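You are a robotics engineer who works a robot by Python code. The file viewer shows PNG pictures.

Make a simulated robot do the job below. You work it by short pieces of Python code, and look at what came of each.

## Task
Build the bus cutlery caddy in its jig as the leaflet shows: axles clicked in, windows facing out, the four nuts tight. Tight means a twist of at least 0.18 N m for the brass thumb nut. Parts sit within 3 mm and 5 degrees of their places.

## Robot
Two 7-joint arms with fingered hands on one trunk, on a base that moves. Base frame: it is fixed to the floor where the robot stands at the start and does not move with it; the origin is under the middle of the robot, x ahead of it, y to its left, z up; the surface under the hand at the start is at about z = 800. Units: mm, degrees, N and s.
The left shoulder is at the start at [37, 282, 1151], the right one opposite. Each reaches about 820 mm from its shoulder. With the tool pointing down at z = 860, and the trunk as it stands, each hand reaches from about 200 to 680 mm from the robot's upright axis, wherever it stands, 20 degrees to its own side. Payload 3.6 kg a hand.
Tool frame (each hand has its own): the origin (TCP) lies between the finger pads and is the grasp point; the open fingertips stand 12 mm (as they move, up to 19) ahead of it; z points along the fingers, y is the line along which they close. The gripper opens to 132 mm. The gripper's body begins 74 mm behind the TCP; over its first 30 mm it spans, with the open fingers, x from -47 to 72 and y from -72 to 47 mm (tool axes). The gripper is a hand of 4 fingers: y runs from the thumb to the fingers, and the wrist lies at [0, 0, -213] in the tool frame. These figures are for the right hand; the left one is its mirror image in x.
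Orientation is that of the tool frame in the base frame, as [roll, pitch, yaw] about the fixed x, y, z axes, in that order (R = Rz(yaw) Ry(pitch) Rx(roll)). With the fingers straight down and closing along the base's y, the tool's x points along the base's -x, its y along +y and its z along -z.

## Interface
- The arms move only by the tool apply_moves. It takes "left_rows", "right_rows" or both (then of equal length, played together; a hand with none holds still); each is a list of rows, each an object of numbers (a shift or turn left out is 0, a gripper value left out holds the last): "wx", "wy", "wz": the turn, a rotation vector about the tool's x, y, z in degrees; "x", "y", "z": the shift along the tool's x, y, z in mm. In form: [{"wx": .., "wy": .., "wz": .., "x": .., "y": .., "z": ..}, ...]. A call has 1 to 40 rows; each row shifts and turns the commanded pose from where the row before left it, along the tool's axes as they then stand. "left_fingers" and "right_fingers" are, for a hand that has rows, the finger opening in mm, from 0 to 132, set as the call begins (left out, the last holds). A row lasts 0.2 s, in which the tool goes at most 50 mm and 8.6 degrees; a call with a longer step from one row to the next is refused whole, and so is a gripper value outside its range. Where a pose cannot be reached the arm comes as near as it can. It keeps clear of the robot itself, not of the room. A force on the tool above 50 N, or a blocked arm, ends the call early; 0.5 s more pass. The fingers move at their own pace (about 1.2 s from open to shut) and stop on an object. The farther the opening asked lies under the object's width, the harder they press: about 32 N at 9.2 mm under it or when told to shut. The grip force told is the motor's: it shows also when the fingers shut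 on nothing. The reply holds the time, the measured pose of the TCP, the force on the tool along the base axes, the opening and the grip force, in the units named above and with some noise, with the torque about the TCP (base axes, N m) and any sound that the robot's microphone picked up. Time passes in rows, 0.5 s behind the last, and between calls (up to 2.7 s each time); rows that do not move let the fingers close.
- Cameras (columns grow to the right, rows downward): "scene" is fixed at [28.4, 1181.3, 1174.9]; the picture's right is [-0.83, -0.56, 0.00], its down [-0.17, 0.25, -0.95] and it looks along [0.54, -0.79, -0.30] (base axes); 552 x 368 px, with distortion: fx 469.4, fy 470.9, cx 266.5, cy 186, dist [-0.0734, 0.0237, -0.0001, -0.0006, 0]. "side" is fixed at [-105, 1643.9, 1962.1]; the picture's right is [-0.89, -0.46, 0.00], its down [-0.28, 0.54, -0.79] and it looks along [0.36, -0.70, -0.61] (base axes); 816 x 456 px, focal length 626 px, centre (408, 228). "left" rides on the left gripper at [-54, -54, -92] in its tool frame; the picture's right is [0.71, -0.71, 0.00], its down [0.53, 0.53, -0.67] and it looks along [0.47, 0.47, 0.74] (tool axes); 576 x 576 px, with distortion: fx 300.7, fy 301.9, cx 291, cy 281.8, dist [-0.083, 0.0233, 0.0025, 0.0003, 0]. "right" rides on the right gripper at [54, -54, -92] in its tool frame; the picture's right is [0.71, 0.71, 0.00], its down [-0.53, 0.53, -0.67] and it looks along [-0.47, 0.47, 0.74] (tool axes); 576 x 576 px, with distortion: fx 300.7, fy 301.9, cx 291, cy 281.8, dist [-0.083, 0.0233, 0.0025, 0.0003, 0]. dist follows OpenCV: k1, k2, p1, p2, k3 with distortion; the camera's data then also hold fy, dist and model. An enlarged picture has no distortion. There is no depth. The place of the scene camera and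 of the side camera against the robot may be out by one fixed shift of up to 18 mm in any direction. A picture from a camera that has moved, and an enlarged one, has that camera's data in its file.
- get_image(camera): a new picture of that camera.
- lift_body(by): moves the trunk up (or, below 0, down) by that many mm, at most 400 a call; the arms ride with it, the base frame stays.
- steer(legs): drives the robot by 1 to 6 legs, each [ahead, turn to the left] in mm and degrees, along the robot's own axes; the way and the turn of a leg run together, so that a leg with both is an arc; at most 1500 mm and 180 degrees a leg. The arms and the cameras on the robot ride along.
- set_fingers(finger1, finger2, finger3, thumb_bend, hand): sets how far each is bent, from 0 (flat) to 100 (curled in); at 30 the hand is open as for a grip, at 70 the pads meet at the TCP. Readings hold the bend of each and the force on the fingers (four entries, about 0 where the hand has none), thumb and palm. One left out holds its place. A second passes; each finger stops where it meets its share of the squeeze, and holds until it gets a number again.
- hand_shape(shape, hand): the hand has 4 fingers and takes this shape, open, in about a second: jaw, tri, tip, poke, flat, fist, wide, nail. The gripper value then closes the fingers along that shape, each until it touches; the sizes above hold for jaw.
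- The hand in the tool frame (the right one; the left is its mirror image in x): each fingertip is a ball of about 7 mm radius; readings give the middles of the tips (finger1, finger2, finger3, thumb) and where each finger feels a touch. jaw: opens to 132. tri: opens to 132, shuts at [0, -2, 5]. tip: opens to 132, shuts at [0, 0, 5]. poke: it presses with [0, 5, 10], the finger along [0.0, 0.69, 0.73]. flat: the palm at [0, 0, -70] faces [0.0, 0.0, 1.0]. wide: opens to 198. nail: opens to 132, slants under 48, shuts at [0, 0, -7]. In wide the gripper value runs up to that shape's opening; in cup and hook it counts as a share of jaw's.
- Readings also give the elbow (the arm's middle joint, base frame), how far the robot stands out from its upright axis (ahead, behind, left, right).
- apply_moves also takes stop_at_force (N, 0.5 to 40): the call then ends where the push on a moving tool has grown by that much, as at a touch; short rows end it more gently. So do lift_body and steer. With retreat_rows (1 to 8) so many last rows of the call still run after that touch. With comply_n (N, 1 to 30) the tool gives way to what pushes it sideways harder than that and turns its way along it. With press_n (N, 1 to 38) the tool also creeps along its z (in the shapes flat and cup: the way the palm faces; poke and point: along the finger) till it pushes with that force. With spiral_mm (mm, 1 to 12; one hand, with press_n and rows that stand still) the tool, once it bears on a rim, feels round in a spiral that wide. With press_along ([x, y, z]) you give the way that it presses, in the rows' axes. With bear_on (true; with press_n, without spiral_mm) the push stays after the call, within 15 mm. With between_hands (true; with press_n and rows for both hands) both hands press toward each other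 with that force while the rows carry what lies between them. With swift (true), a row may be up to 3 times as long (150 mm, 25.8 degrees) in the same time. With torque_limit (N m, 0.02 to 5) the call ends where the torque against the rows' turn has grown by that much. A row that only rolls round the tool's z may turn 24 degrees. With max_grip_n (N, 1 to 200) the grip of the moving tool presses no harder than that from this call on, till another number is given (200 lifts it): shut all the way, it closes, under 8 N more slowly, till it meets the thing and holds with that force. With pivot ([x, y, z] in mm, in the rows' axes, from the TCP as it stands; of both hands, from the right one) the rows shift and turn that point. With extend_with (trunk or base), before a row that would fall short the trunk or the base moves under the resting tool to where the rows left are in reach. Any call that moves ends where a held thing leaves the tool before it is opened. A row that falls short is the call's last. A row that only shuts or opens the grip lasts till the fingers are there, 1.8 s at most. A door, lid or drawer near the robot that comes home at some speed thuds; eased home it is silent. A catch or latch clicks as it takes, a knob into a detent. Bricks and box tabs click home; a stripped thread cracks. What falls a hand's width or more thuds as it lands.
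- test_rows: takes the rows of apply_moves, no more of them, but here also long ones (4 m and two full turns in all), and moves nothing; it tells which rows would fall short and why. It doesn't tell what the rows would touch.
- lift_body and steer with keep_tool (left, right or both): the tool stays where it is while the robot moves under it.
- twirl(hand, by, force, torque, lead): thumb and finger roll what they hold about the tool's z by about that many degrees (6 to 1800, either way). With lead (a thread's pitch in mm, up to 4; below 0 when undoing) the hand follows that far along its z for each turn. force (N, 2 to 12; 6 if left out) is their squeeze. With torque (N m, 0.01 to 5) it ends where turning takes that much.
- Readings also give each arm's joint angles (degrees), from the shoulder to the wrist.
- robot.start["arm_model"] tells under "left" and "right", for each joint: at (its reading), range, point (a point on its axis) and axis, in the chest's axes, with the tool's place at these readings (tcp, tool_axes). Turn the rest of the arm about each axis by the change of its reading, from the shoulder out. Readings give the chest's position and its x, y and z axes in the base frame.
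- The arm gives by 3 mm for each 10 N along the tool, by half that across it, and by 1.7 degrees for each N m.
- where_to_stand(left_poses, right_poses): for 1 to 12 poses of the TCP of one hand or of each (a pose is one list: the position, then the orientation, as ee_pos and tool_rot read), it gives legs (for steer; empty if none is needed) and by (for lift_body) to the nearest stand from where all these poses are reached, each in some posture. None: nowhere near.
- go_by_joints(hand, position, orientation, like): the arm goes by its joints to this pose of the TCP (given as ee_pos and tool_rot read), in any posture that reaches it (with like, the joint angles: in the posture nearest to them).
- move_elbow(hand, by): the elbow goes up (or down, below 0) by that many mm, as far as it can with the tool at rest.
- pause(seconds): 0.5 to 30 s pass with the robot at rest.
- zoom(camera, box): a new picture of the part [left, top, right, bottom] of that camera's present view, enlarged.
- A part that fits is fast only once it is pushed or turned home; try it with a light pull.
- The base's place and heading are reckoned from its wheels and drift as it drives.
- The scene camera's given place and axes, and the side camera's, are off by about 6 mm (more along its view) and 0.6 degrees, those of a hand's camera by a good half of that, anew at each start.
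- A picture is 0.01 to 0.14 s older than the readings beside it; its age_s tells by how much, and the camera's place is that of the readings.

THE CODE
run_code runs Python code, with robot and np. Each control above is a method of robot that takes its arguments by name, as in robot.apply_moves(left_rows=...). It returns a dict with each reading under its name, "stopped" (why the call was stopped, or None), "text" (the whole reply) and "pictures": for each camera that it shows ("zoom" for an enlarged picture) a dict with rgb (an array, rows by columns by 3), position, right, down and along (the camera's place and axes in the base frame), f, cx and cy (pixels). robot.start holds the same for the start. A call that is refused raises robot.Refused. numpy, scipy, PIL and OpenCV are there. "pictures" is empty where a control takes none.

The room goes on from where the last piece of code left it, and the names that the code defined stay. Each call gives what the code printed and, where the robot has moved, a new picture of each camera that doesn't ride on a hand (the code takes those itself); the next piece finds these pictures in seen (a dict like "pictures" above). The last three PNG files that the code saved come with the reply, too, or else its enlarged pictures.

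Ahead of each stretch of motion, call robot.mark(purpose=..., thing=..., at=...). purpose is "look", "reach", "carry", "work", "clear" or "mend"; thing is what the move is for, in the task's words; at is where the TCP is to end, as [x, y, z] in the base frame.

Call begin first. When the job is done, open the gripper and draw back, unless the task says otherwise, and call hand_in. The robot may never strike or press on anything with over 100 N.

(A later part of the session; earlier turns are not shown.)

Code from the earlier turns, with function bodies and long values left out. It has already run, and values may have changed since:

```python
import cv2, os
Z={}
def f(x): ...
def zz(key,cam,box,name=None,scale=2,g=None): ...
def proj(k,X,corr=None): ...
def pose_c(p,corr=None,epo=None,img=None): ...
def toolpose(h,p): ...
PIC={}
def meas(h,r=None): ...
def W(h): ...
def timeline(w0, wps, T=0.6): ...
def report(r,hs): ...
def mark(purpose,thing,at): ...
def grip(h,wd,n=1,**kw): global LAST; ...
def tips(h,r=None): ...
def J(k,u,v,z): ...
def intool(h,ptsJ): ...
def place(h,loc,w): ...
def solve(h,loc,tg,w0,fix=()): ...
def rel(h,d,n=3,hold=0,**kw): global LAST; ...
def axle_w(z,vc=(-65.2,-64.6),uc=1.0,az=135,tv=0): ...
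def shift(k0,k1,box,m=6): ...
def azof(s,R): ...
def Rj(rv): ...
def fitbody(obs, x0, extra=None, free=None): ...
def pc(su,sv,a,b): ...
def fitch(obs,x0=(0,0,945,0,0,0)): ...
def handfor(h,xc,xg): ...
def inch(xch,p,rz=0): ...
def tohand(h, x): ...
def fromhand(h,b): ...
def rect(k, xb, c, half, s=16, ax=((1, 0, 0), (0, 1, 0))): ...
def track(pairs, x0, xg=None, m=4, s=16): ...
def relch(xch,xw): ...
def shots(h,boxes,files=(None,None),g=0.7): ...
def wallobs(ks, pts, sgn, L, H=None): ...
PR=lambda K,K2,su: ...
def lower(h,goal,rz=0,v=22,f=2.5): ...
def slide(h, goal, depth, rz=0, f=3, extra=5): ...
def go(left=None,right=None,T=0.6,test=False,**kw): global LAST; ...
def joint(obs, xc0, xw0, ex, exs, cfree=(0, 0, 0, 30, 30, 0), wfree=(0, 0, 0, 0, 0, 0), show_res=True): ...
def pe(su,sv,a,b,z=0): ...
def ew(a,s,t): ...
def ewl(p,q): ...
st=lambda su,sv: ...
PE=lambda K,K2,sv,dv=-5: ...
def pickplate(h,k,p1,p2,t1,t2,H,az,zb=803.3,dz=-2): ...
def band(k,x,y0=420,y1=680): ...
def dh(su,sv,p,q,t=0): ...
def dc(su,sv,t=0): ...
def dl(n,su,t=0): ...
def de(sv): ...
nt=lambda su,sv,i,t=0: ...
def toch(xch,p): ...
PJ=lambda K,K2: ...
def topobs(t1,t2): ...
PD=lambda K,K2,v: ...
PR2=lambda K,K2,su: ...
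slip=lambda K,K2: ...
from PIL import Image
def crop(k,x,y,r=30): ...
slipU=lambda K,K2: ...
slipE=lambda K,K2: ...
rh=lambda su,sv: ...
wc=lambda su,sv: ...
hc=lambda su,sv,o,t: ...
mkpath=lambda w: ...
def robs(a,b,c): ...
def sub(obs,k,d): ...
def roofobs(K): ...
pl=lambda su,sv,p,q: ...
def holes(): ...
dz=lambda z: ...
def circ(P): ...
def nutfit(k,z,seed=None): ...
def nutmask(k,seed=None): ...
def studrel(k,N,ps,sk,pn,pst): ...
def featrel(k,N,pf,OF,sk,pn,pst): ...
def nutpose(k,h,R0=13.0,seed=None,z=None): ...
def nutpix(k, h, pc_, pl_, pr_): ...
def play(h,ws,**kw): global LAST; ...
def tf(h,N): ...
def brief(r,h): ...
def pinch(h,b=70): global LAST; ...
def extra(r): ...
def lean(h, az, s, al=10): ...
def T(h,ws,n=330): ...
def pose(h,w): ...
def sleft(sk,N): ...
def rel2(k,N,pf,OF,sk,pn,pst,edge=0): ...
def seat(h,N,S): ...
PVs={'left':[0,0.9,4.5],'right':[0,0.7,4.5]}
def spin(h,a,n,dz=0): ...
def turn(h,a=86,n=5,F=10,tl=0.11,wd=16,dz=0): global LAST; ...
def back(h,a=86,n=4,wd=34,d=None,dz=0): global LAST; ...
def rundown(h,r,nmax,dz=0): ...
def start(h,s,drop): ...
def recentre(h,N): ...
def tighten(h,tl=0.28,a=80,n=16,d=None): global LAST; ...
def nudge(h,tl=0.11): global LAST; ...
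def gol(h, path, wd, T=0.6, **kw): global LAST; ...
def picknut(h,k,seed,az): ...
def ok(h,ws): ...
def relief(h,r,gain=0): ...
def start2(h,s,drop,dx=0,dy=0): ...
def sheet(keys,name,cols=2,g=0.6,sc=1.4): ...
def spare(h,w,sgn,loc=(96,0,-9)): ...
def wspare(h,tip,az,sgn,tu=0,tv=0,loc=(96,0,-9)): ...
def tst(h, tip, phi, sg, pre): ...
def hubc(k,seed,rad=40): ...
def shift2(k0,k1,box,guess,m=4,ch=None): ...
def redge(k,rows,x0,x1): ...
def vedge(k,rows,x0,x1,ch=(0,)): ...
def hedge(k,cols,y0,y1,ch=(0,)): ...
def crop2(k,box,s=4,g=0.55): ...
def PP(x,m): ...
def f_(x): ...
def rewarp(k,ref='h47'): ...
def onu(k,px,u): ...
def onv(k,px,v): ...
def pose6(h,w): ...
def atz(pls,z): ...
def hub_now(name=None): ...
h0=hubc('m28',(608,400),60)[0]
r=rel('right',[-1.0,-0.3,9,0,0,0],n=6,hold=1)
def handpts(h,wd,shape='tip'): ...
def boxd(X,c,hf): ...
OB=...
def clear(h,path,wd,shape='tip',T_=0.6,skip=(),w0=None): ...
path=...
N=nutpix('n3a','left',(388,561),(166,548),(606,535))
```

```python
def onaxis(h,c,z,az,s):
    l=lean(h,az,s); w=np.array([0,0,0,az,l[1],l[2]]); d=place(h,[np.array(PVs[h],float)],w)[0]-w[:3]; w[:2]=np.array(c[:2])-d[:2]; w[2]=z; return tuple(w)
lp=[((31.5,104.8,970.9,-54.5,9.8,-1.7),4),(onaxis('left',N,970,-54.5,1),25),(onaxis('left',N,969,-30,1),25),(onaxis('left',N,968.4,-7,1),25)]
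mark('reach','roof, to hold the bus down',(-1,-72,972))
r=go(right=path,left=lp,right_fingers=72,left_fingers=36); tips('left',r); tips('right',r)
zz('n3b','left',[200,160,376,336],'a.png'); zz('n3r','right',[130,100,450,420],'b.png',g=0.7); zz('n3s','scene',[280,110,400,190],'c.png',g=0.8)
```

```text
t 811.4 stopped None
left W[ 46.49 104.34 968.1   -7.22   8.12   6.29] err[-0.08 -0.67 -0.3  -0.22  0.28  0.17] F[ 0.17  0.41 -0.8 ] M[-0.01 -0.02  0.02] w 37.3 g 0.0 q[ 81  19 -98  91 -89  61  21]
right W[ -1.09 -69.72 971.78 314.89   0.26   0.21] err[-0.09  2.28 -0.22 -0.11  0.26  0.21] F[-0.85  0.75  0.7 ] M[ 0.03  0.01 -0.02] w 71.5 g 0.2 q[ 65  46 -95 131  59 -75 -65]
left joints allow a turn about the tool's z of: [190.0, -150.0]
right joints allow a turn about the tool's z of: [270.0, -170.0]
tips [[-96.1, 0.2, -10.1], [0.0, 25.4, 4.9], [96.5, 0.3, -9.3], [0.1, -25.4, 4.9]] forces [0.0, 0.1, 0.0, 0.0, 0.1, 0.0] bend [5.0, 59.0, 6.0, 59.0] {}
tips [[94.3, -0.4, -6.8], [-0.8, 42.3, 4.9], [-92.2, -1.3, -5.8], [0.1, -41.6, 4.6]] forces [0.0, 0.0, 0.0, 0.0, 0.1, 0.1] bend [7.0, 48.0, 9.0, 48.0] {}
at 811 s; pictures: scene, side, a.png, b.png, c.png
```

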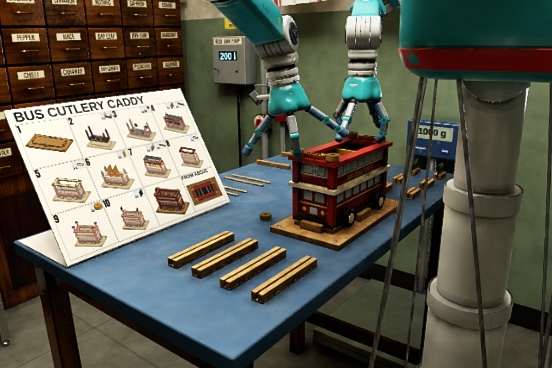

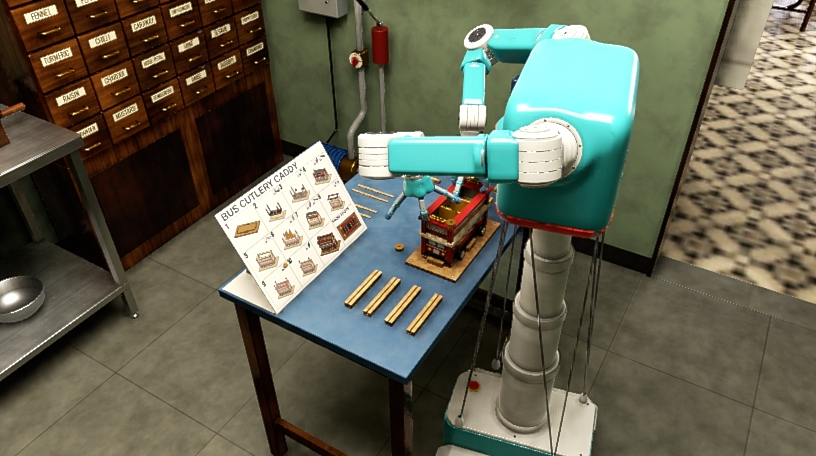

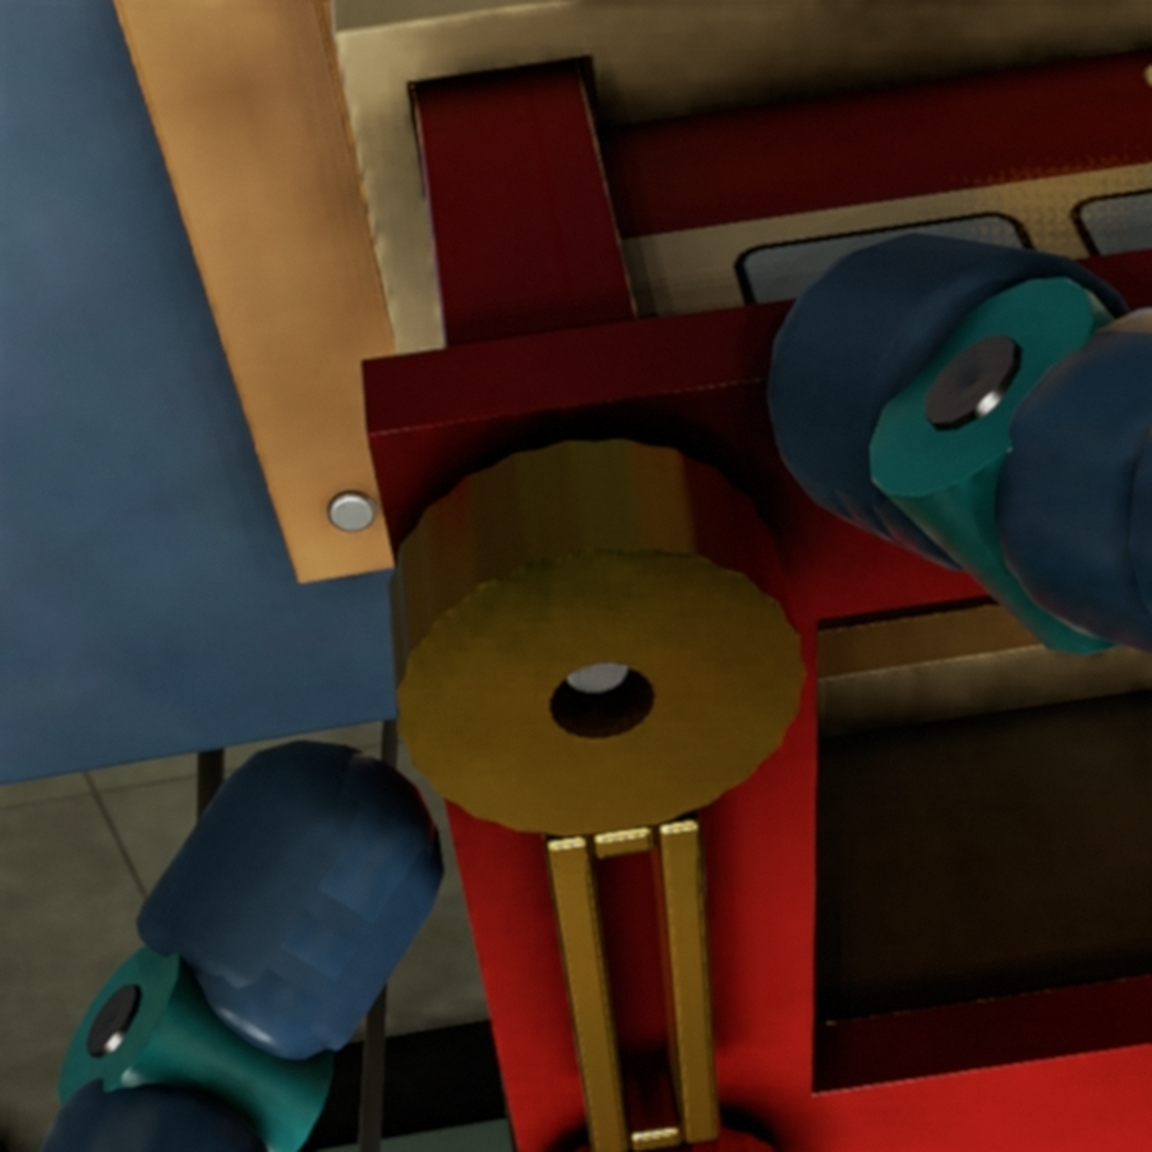

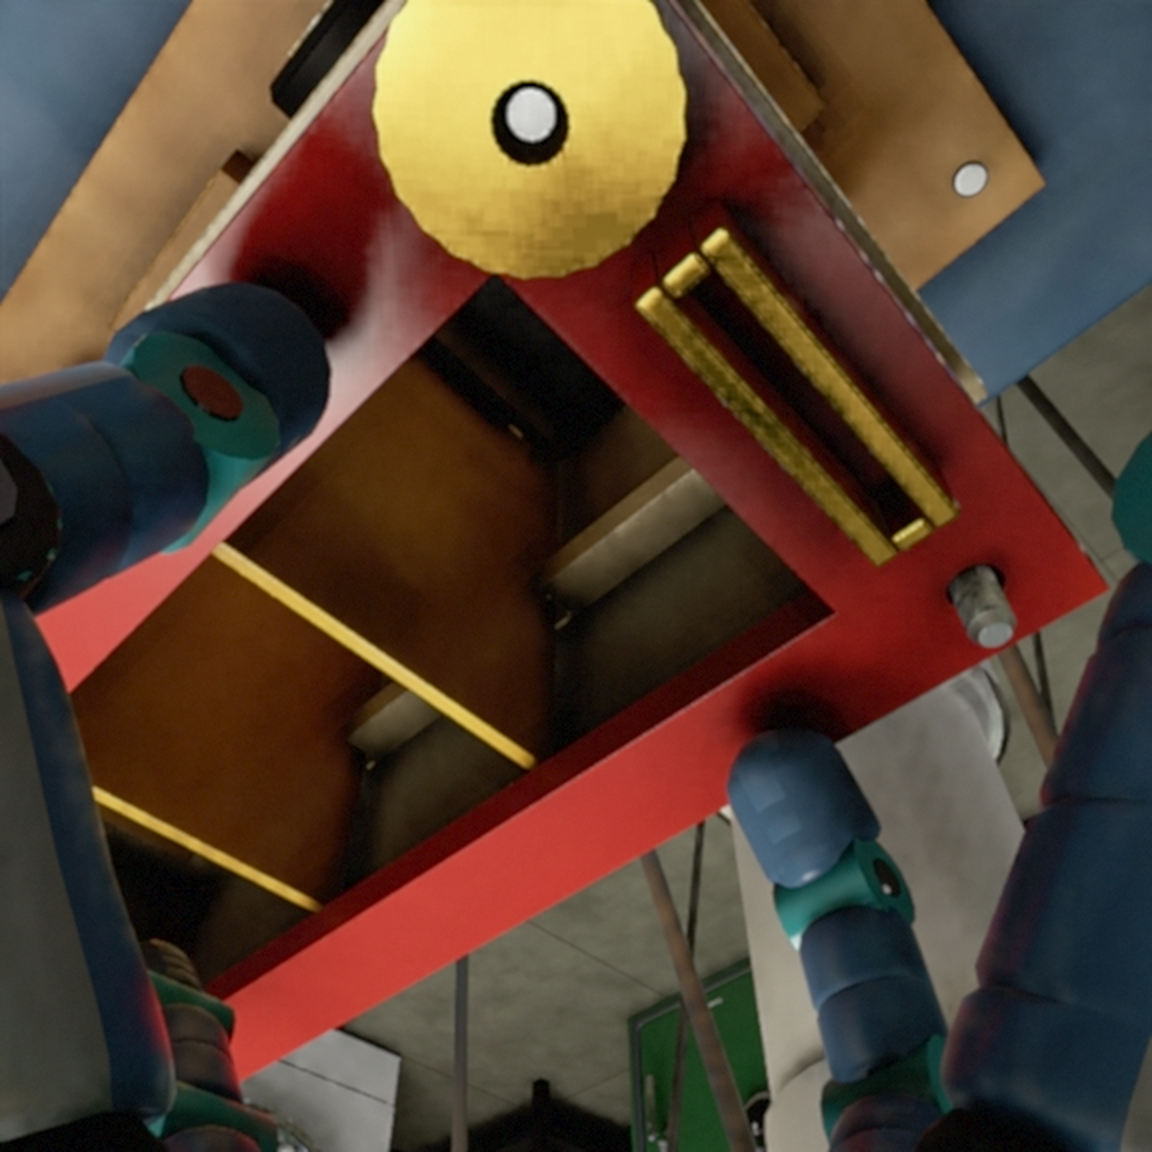

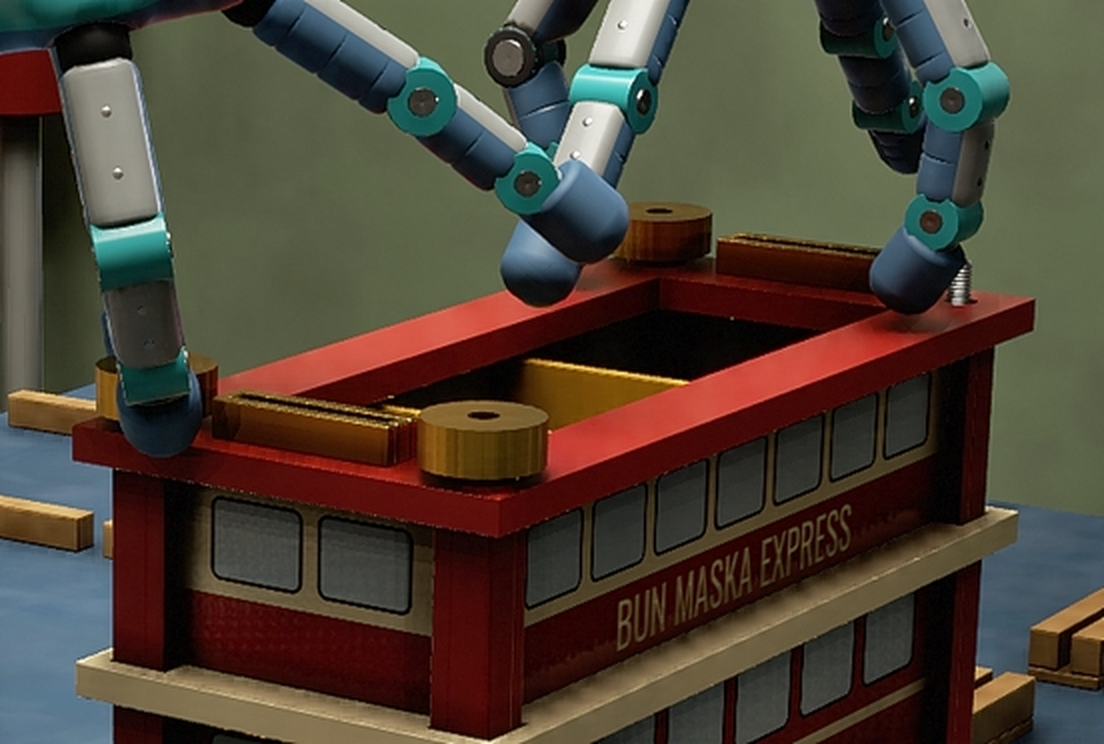

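```python
mark('work','hold the bus down by its roof',(-1,-70,964))
r=robot.apply_moves(right_rows=[{} for _ in range(4)],press_n=12,bear_on=True); LAST=r; report(r,['right','left']); tips('right',r)
zz('n3b','left',[200,160,376,336],'a.png')
N=nutpix('n3b','left',(602,701),(397,700),(806,676)); print(tf('left',N)); print(recentre('left',N))
```

```text
t 812.5 stopped None
right W[ -0.22 -70.52 967.1  314.92   0.18   0.1 ] err[ 0.78  1.48 -4.9  -0.08  0.18  0.1 ] F[ 0.02 -1.9  14.6 ] M[-0.02  0.09 -0.06] w 72.5 g 0.1 q[ 65  46 -95 130  58 -75 -65]
left W[ 46.21 104.42 967.97  -7.25   8.11   6.25] err[-0.36 -0.58 -0.43 -0.25  0.27  0.12] F[-1.22  0.22 -0.4 ] M[ 0.01  0.01 -0.01] w 37.3 g 0.0 q[ 81  19 -98  91 -89  61  21]
right joints allow a turn about the tool's z of: [270.0, -160.0]
tips [[94.3, -0.4, -6.8], [0.5, 42.7, 5.0], [-92.2, -1.3, -5.8], [0.1, -42.8, 5.4]] forces [0.0, 0.0, 0.0, 0.1, 0.0, 0.0] bend [7.0, 48.0, 9.0, 48.0] {}
nut top [ 43.74 104.21 966.12] from TCP [-2.47 -0.21 -1.85]
[1.72 1.34 2.19]
recentre [1.27 0.44 0.22]
{'x': 1.271904318375296, 'y': 0.4448812280365869, 'z': 0.22427104820917387}
at 813 s; pictures: scene, side, a.png
```

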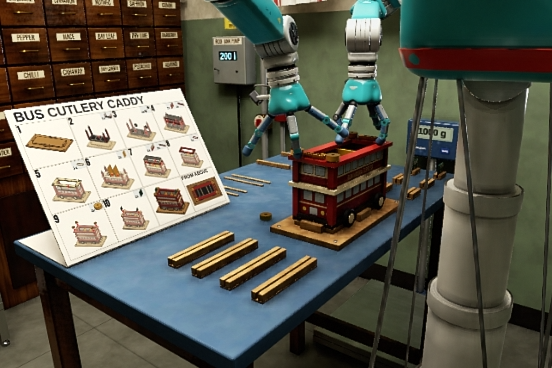

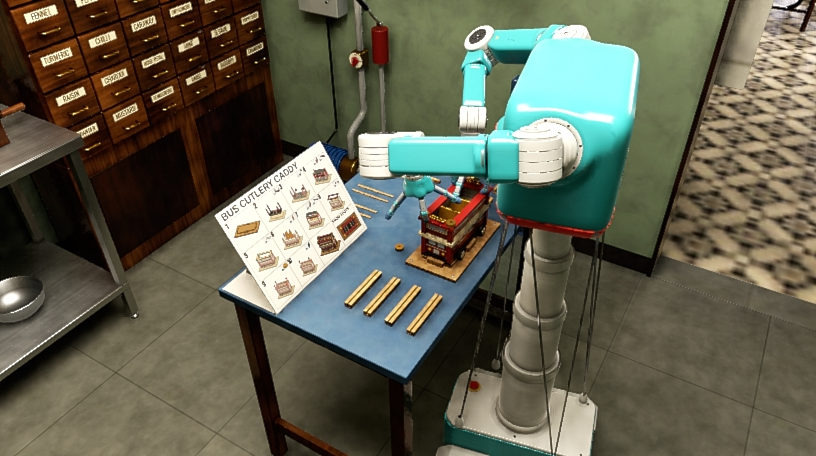

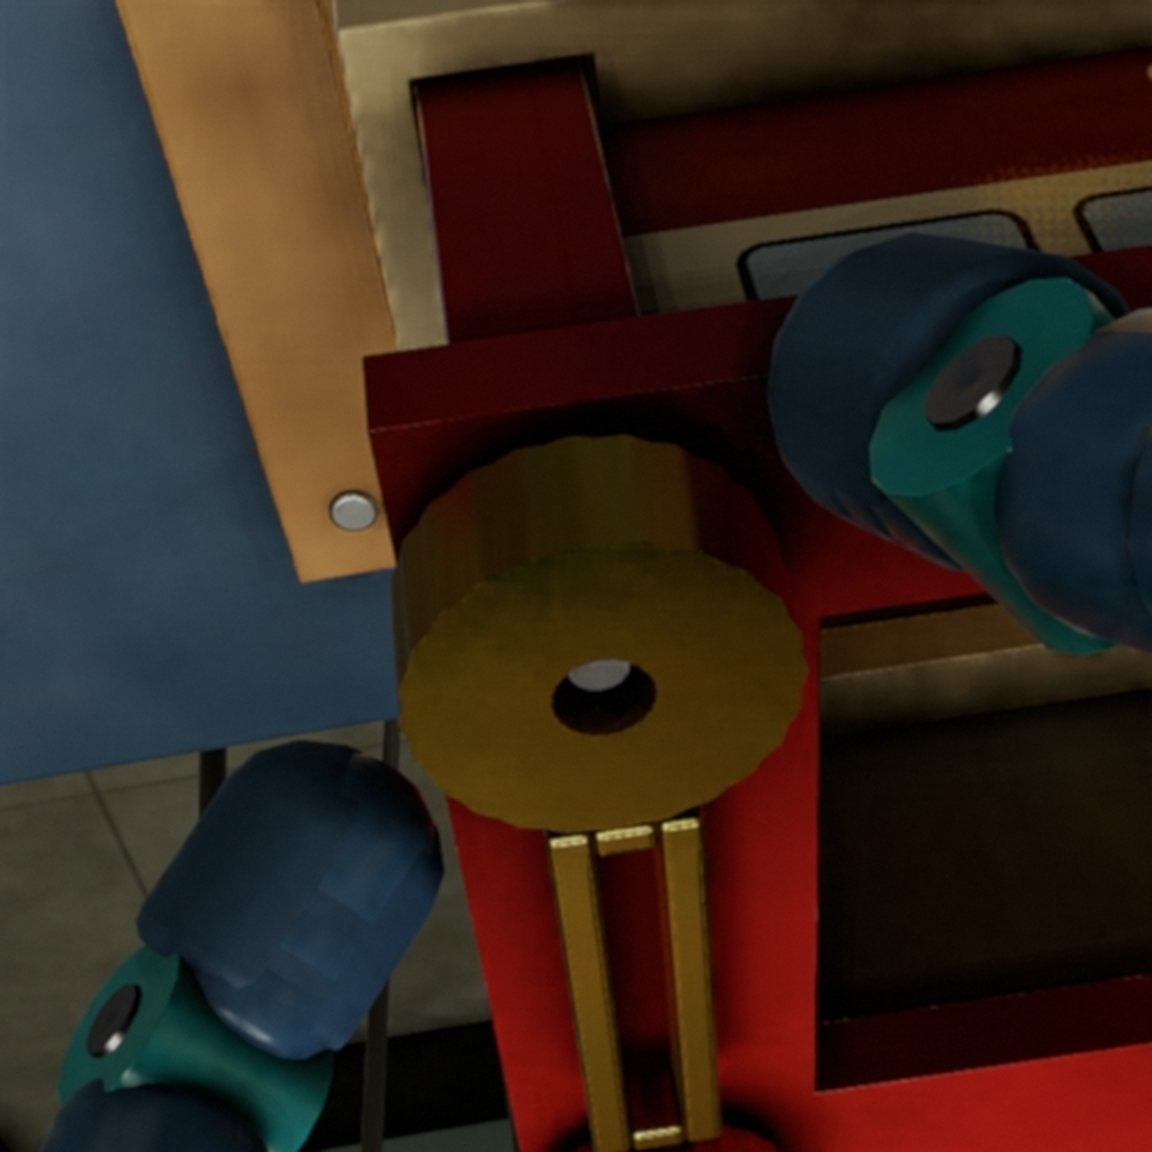

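```python
def drawtips(k,h,pts,name,rad=8.5,g=0.5):
    P,R=toolpose(h,Z[PIC[h]]); a=(255*(Z[k]['rgb']/255.)**g).astype(np.uint8); a=cv2.resize(a,None,fx=2,fy=2,interpolation=cv2.INTER_CUBIC).copy(); o,_=pose_c(Z[k])
    for p in pts:
        X=P+R@np.array(p,float); d=X-o; D=np.linalg.norm(d); d/=D; e1=np.cross(d,[0,0,1.]); e1/=np.linalg.norm(e1); e2=np.cross(d,e1)
        c=proj(k,X); cv2.circle(a,tuple(int(x) for x in c),3,(255,255,0),-1)
        for t in np.linspace(0,6.283,90): cv2.circle(a,tuple(int(x) for x in proj(k,X+rad*(np.cos(t)*e1+np.sin(t)*e2))),1,(0,255,0),-1)
    Image.fromarray(a).save(name)
drawtips('n3b','left',[(0,25.4,4.9),(0,-25.4,4.9)],'a.png')
```

```text
at 813 s; pictures: a.png
```

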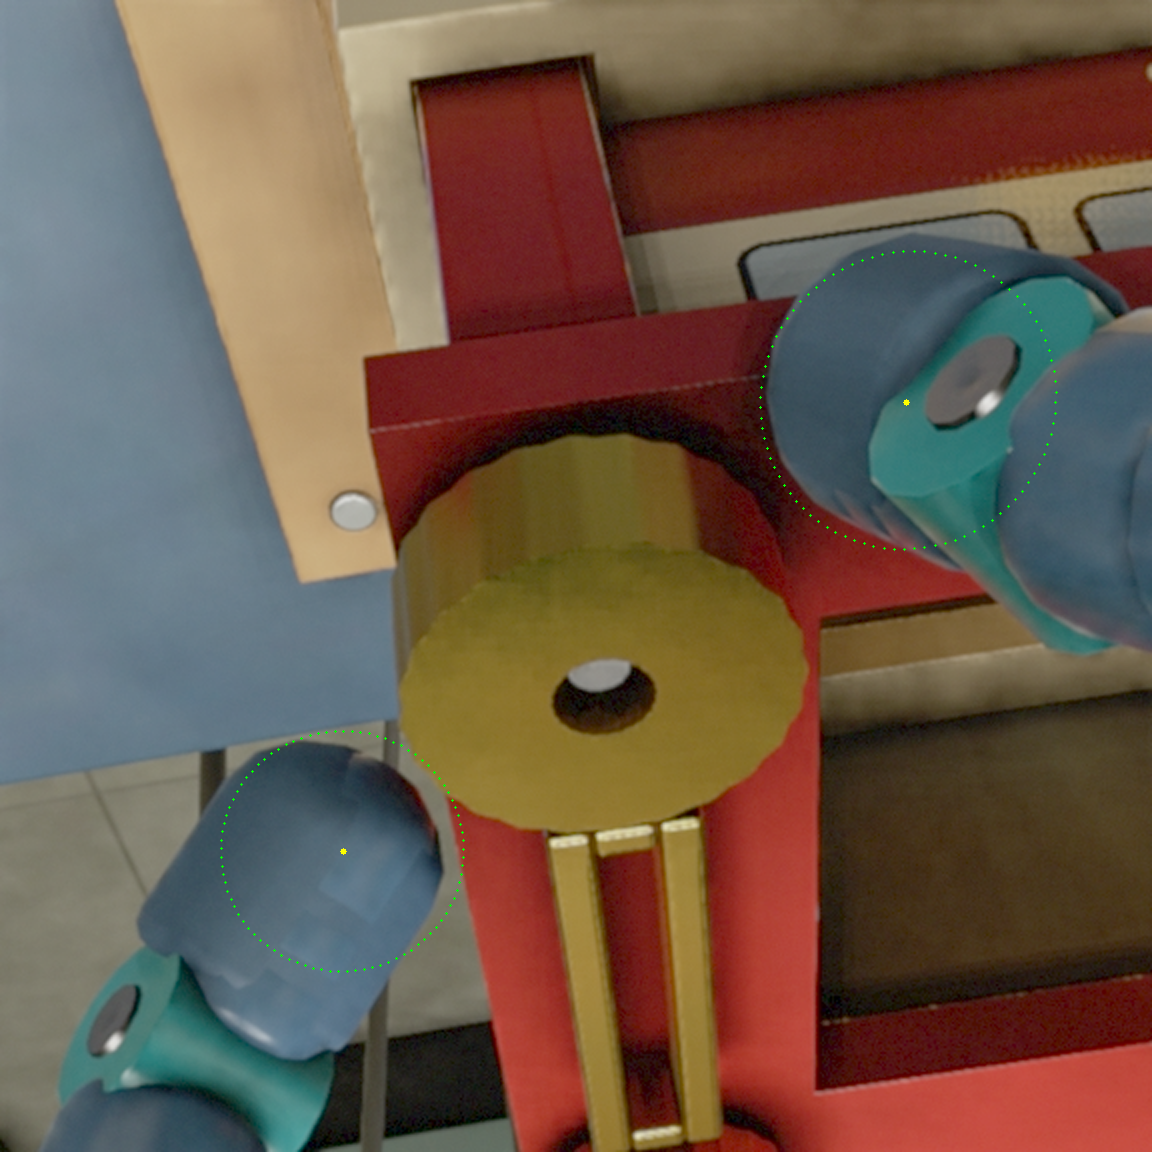

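```python
mark('work','tighten the brass thumb nut',(45,104,968))
r=tighten('left',tl=0.25,a=48,n=12,d=dict(x=1.65,y=0.4,z=0.3))
print('right F',r['right_contact_force']); meas('left',r); print(W('left'))
zz('n3c','left',[200,160,376,336],'a.png')
```

```text
t 814.3 F [-0.5  3.8  5.2] Mz 0.04 w 8.7 g 27.1 spare [-90.7  -5.8  90.2  -4.1] yaw -153.3 z 974.7 ['stopped in row 5 (left hand): the held thing left the tool; the commanded pose is now the measured one']
  moment [-0.08, -0.07, 0.04] ff [0.0, 0.0, 0.0, 0.1, 0.1, 0.1] None
right F [-0.2, -0.8, 8.0]
[ 46.45 106.54 974.63 -14.48   8.51   4.9 ]
at 814 s; pictures: scene, side, a.png
```

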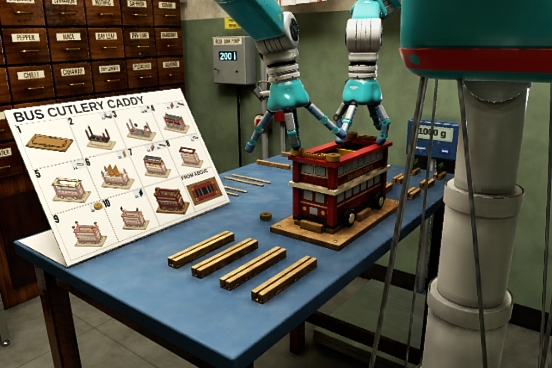

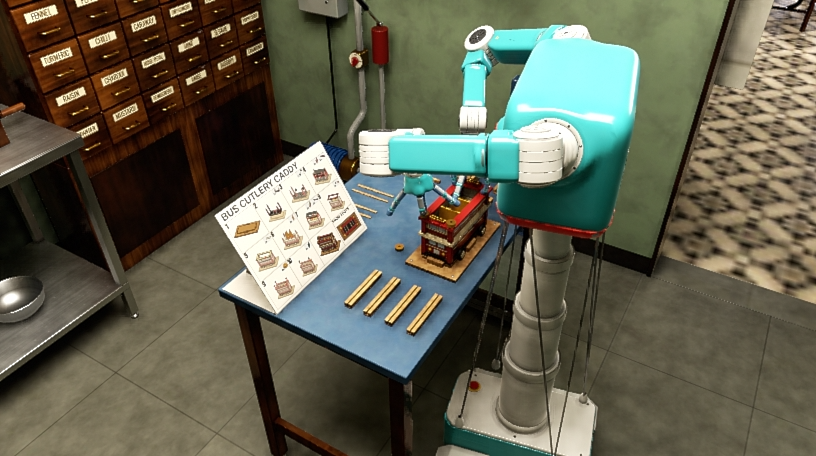

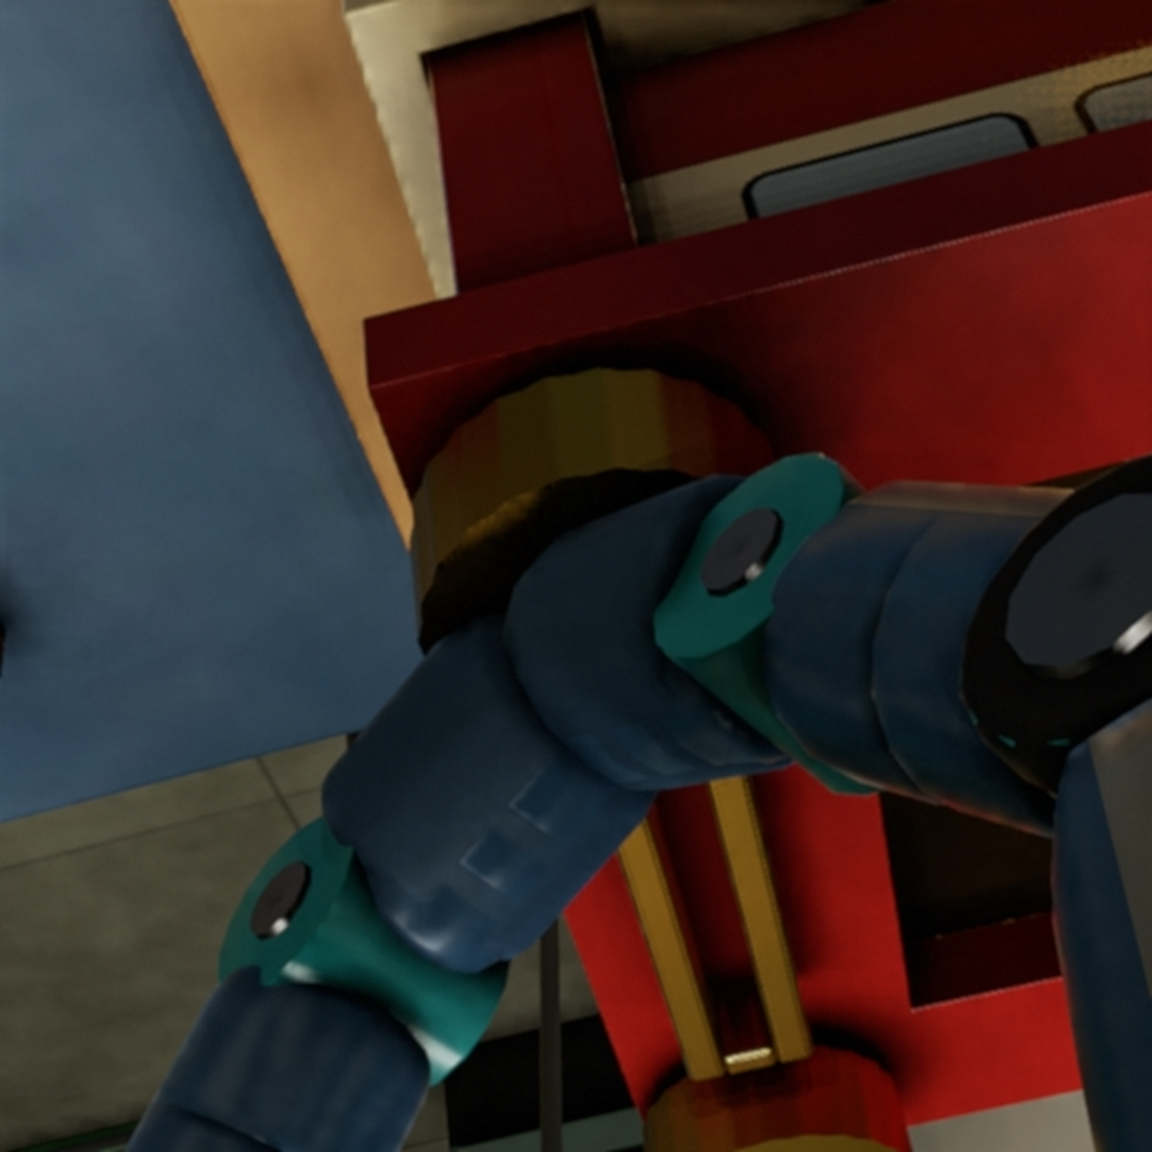

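```python
mark('mend','brass thumb nut',(44.7,103.7,967.4))
r=gol('left',[((44.7,103.7,967.4,-7.2,7.85,6.1),14)],36,T=0.3); tips('left',r); print('right F',r['right_contact_force'],r['right_ee_pos'])
zz('n3b','left',[200,160,376,336],'a.png'); zz('n3s','scene',[280,135,320,165],'b.png',g=0.6)
```

```text
t 816.4 stopped None
left W[ 45.76 101.12 966.65  -7.03   7.82   6.33] err[ 1.06 -2.58 -0.75  0.17 -0.03  0.23] F[0.3  0.02 6.1 ] M[-0.06 -0.03 -0.04] w 36.7 g 0.0 q[ 81  19 -98  91 -89  61  22]
left joints allow a turn about the tool's z of: [190.0, -150.0]
tips [[-96.5, 0.2, -9.4], [-0.4, 24.8, 5.6], [96.0, -0.2, -8.5], [0.3, -25.1, 4.8]] forces [0.0, 0.0, 0.1, 0.0, 0.0, 0.1] bend [6.0, 59.0, 6.0, 59.0] {}
right F [0.0, -2.9, 17.3] [447.4, 253.4, 967.1]
at 816 s; pictures: scene, side, a.png, b.png
```

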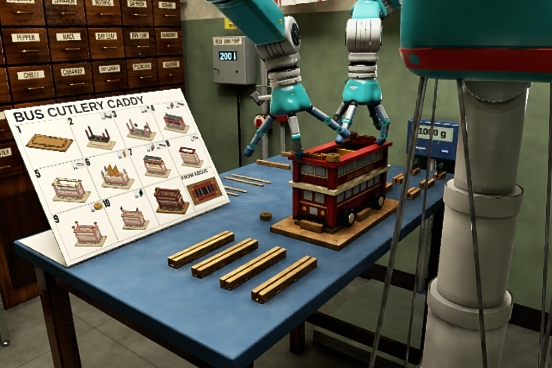

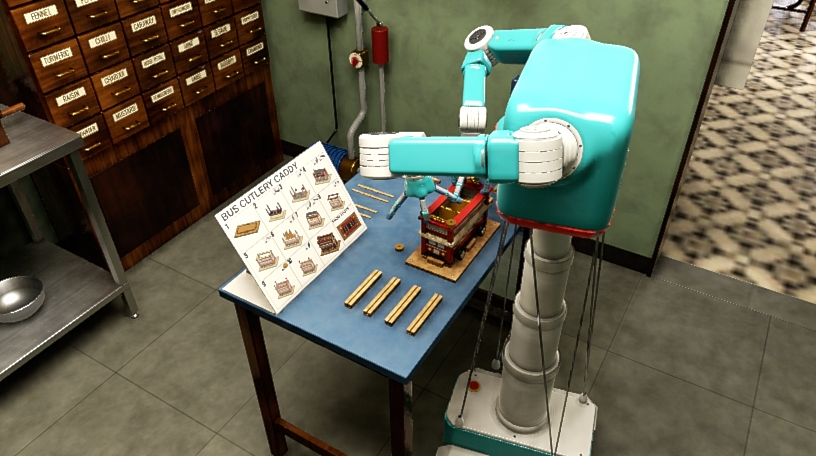

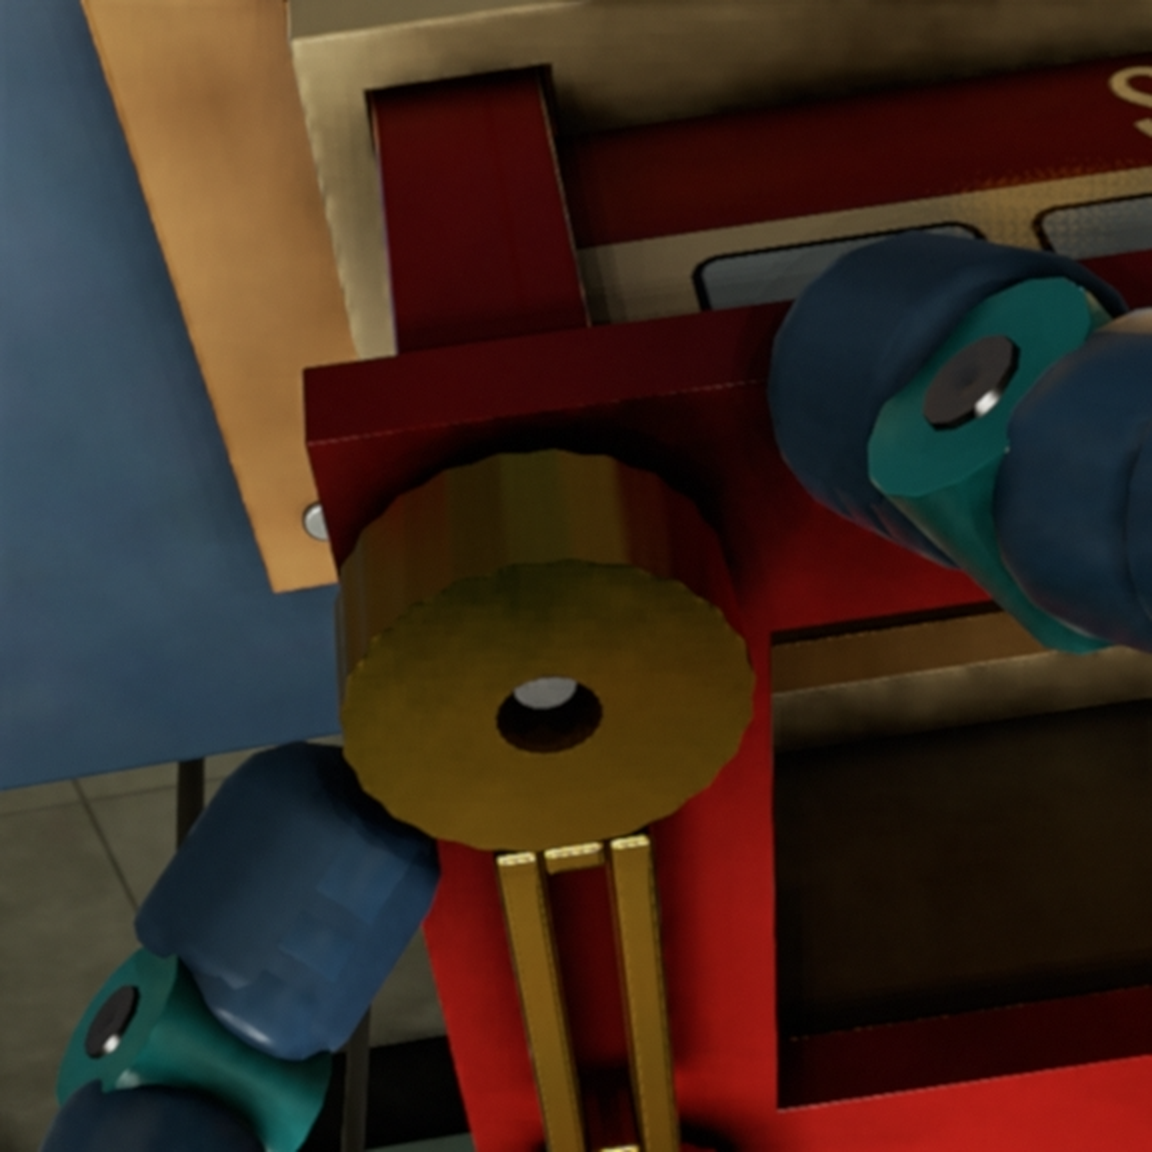

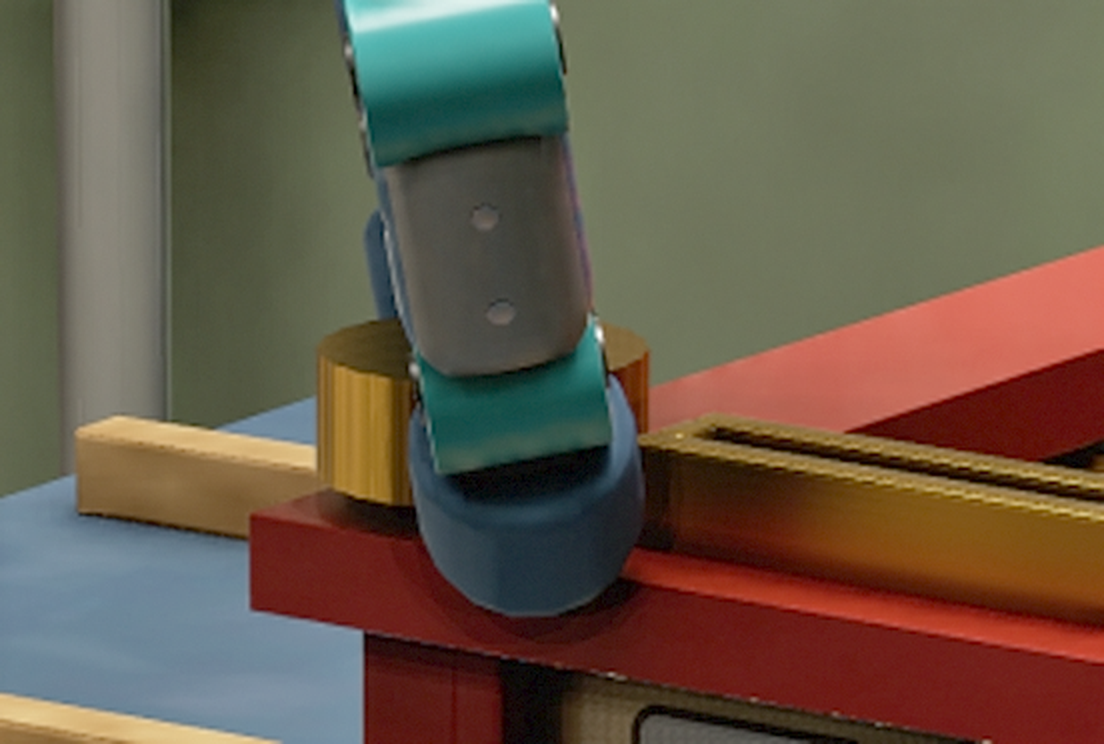

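```python
N=nutpix('n3b','left',(549,714),(341,714),(756,690)); print(tf('left',N)); d=recentre('left',N)
print(LAST['text'])
for k in ('n2d',): pass
print('roof corner',J('n3b',306,444,N[2]-13),J('n3b',773,632,N[2]-13))
```

```text
nut top [ 44.19 104.36 965.96] from TCP [-1.58  3.24 -0.69]
[-0.86  3.53  0.53]
recentre [-1.51  2.63 -0.27]
time: 816.4
left_ee_pos: [504.6, 422.3, 966.8]
left_tool_rot: [-179.9, -10.1, -145.7]
left_contact_force: [0.3, 0.0, 6.1]
left_moment: [-0.06, -0.03, -0.04]
left_grip_width: 36.7
left_grasp_force: 0.0
left_shape: tip
left_bend: [6.0, 59.0, 6.0, 59.0]
left_finger forces: [0.0, 0.0, 0.1, 0.0, 0.0, 0.1]
left_fingertips: [[-96.5, 0.2, -9.4], [-0.4, 24.8, 5.6], [96.0, -0.2, -8.5], [0.3, -25.1, 4.8]]
left_joint angles: [80.8, 18.6, -97.5, 90.6, -89.3, 61.0, 21.8]
left_elbow: [472.1, 694.5, 1302.3]
right_ee_pos: [447.4, 253.4, 967.1]
right_tool_rot: [179.7, -0.1, -93.6]
right_contact_force: [0.0, -2.9, 17.3]
right_still pressing with: 12
right_moment: [-0.01, 0.06, -0.03]
right_grip_width: 72.6
right_grasp_force: 0.1
right_shape: tip
right_bend: [7.0, 48.0, 9.0, 48.0]
right_finger forces: [0.0, 0.1, 0.1, 0.1, 0.0, 0.1]
right_fingertips: [[94.3, -0.4, -6.8], [0.5, 42.7, 5.0], [-92.2, -1.3, -5.8], [0.1, -42.8, 5.4]]
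right_joint angles: [64.8, 45.8, -95.3, 130.4, 58.3, -74.7, -64.9]
right_elbow: [526.2, -14.0, 1272.0]
left joints allow a turn about the tool's z of: [190.0, -150.0]
trunk travel left (down, up): [-620.0, 56.0]
robot x, y, heading: [167.7, 376.6, 8.8]
stands out: [458.0, 261.0, 353.0, 505.0]
chest position: [167.7, 377.7, 1342.3]
chest axes: [[0.9894, 0.1454, -0.0011], [-0.1454, 0.9894, -0.0001], [0.001, 0.0003, 1.0]]
roof corner [ 58.27 116.44 952.96] [ 35.05  87.92 952.96]
at 816 s; pictures: none, as the robot has not moved
```

```python
dn=np.array([-np.sin(np.radians(10)),0,np.cos(np.radians(10))]); dd=np.array([-1.1,2.5,-0.2])-dn*2.6
r=robot.apply_moves(left_rows=[dict(x=dd[0]/2,y=dd[1]/2,z=dd[2]*0.7),dict(x=dd[0]/2,y=dd[1]/2,z=dd[2]*0.3),{}]); LAST=r; report(r,['left'])
zz('n3b','left',[200,160,376,336],'a.png')
print(r['right_contact_force'])
```

```text
t 817.2 stopped None
left W[ 44.24 104.42 967.28  -7.04   7.91   6.31] err[-0.46  0.72 -0.12  0.16  0.06  0.21] F[ 0.55  0.74 -0.2 ] M[ 0.03 -0.02 -0.01] w 36.3 g 0.1 q[ 81  19 -98  91 -89  61  22]
left joints allow a turn about the tool's z of: [190.0, -150.0]
[0.1, -1.2, 8.0]
at 817 s; pictures: scene, side, a.png
```

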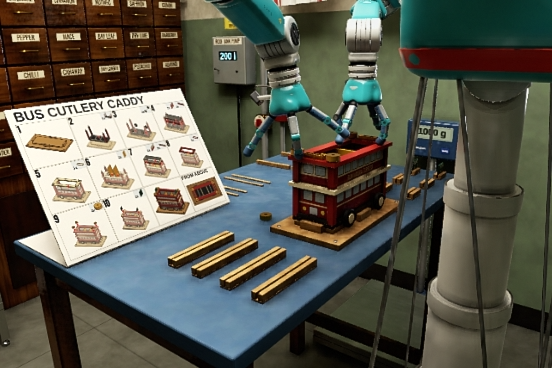

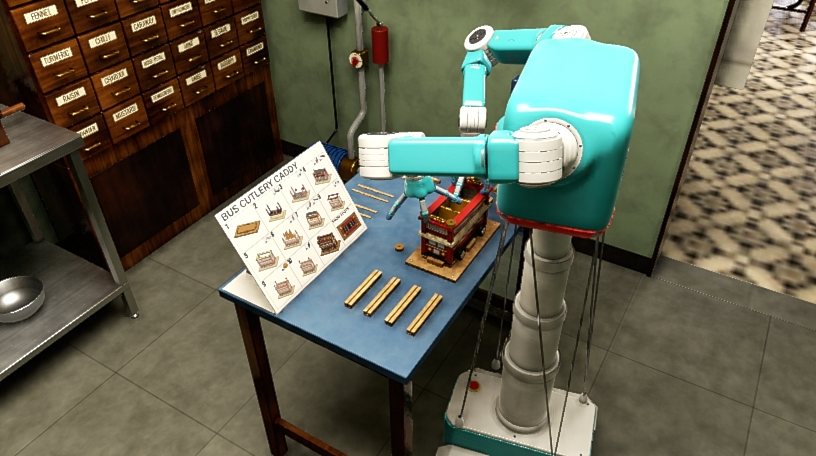

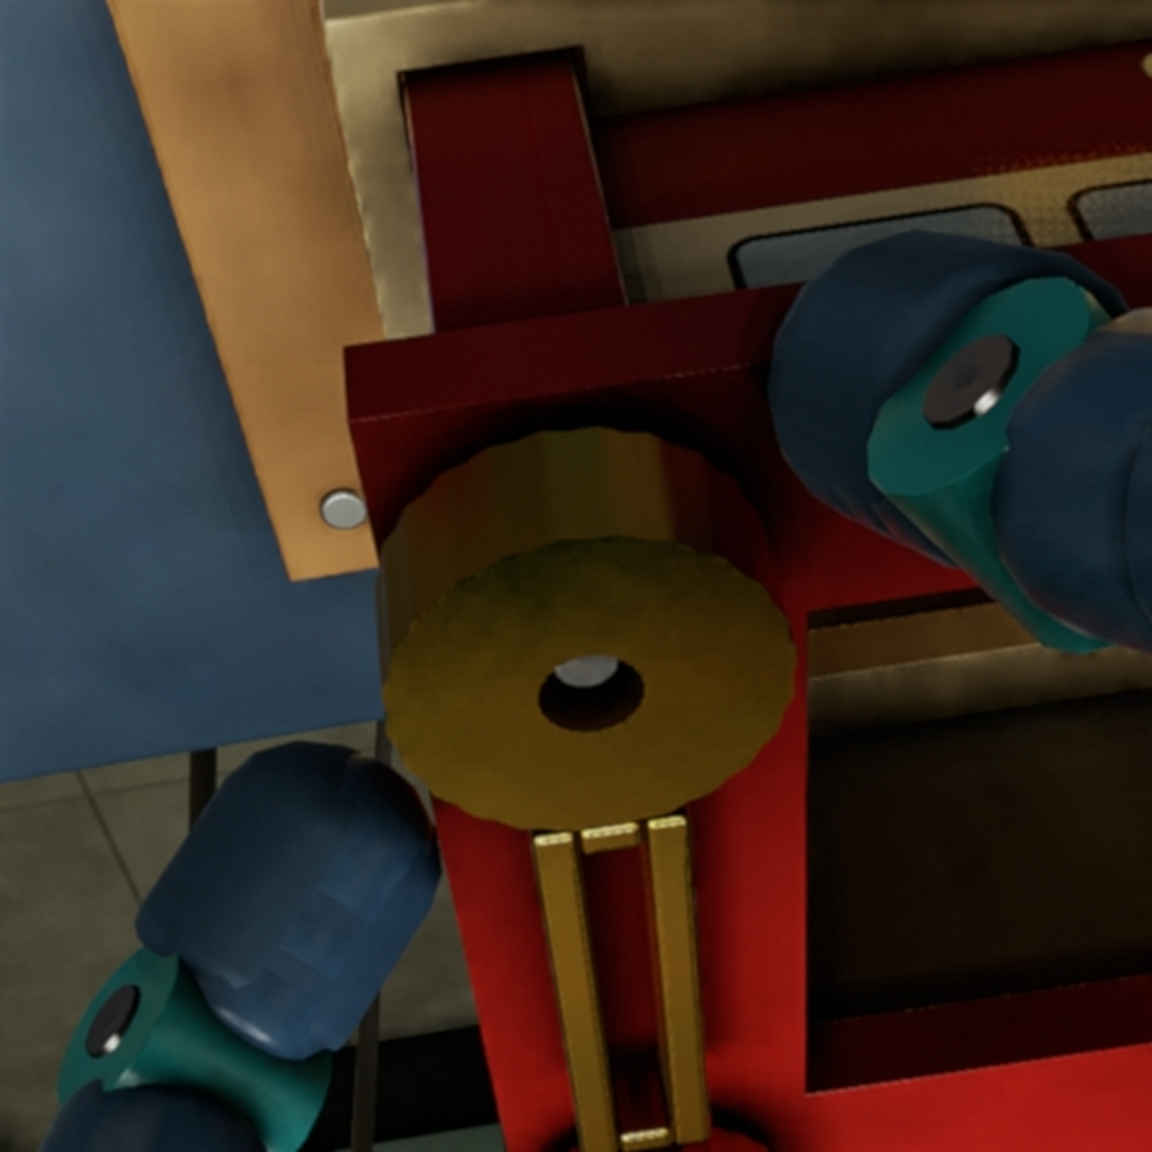

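```python
N=nutpix('n3b','left',(591,692),(383,692),(797,668)); print(tf('left',N))
mark('work','tighten the brass thumb nut',(44.2,104.4,967.3))
r=grip('left',14,n=2,max_grip_n=26)
zz('n3c','left',[200,160,376,336],'a.png',g=0.7); zz('n3s','scene',[280,135,320,165],'b.png',g=0.6)
```

```text
nut top [ 43.28 104.78 965.92] from TCP [-0.96  0.36 -1.36]
[0.28 0.88 1.43]
t 818.9 stopped stopped in row 2 (left hand): the held thing left the tool; the commanded pose is now the measured one
left W[ 44.   106.38 974.8   -6.98   7.93   6.08] err[-0.7   2.68  7.4   0.22  0.08 -0.02] F[-2.17  2.56  3.3 ] M[-0.12 -0.08  0.04] w 8.9 g 19.3 q[ 82  20 -97  92 -89  62  22]
left joints allow a turn about the tool's z of: [190.0, -150.0]
stopped in row 2 (left hand): the held thing left the tool; the commanded pose is now the measured one
tips [[-90.4, -0.1, -4.9], [0.3, 3.2, -0.2], [92.2, 0.0, -5.9], [0.4, -2.5, 0.0]] forces [0.1, 0.0, 0.0, 0.0, 0.0, 0.1] bend [12.0, 74.0, 10.0, 69.0] {}
at 819 s; pictures: scene, side, a.png, b.png
```

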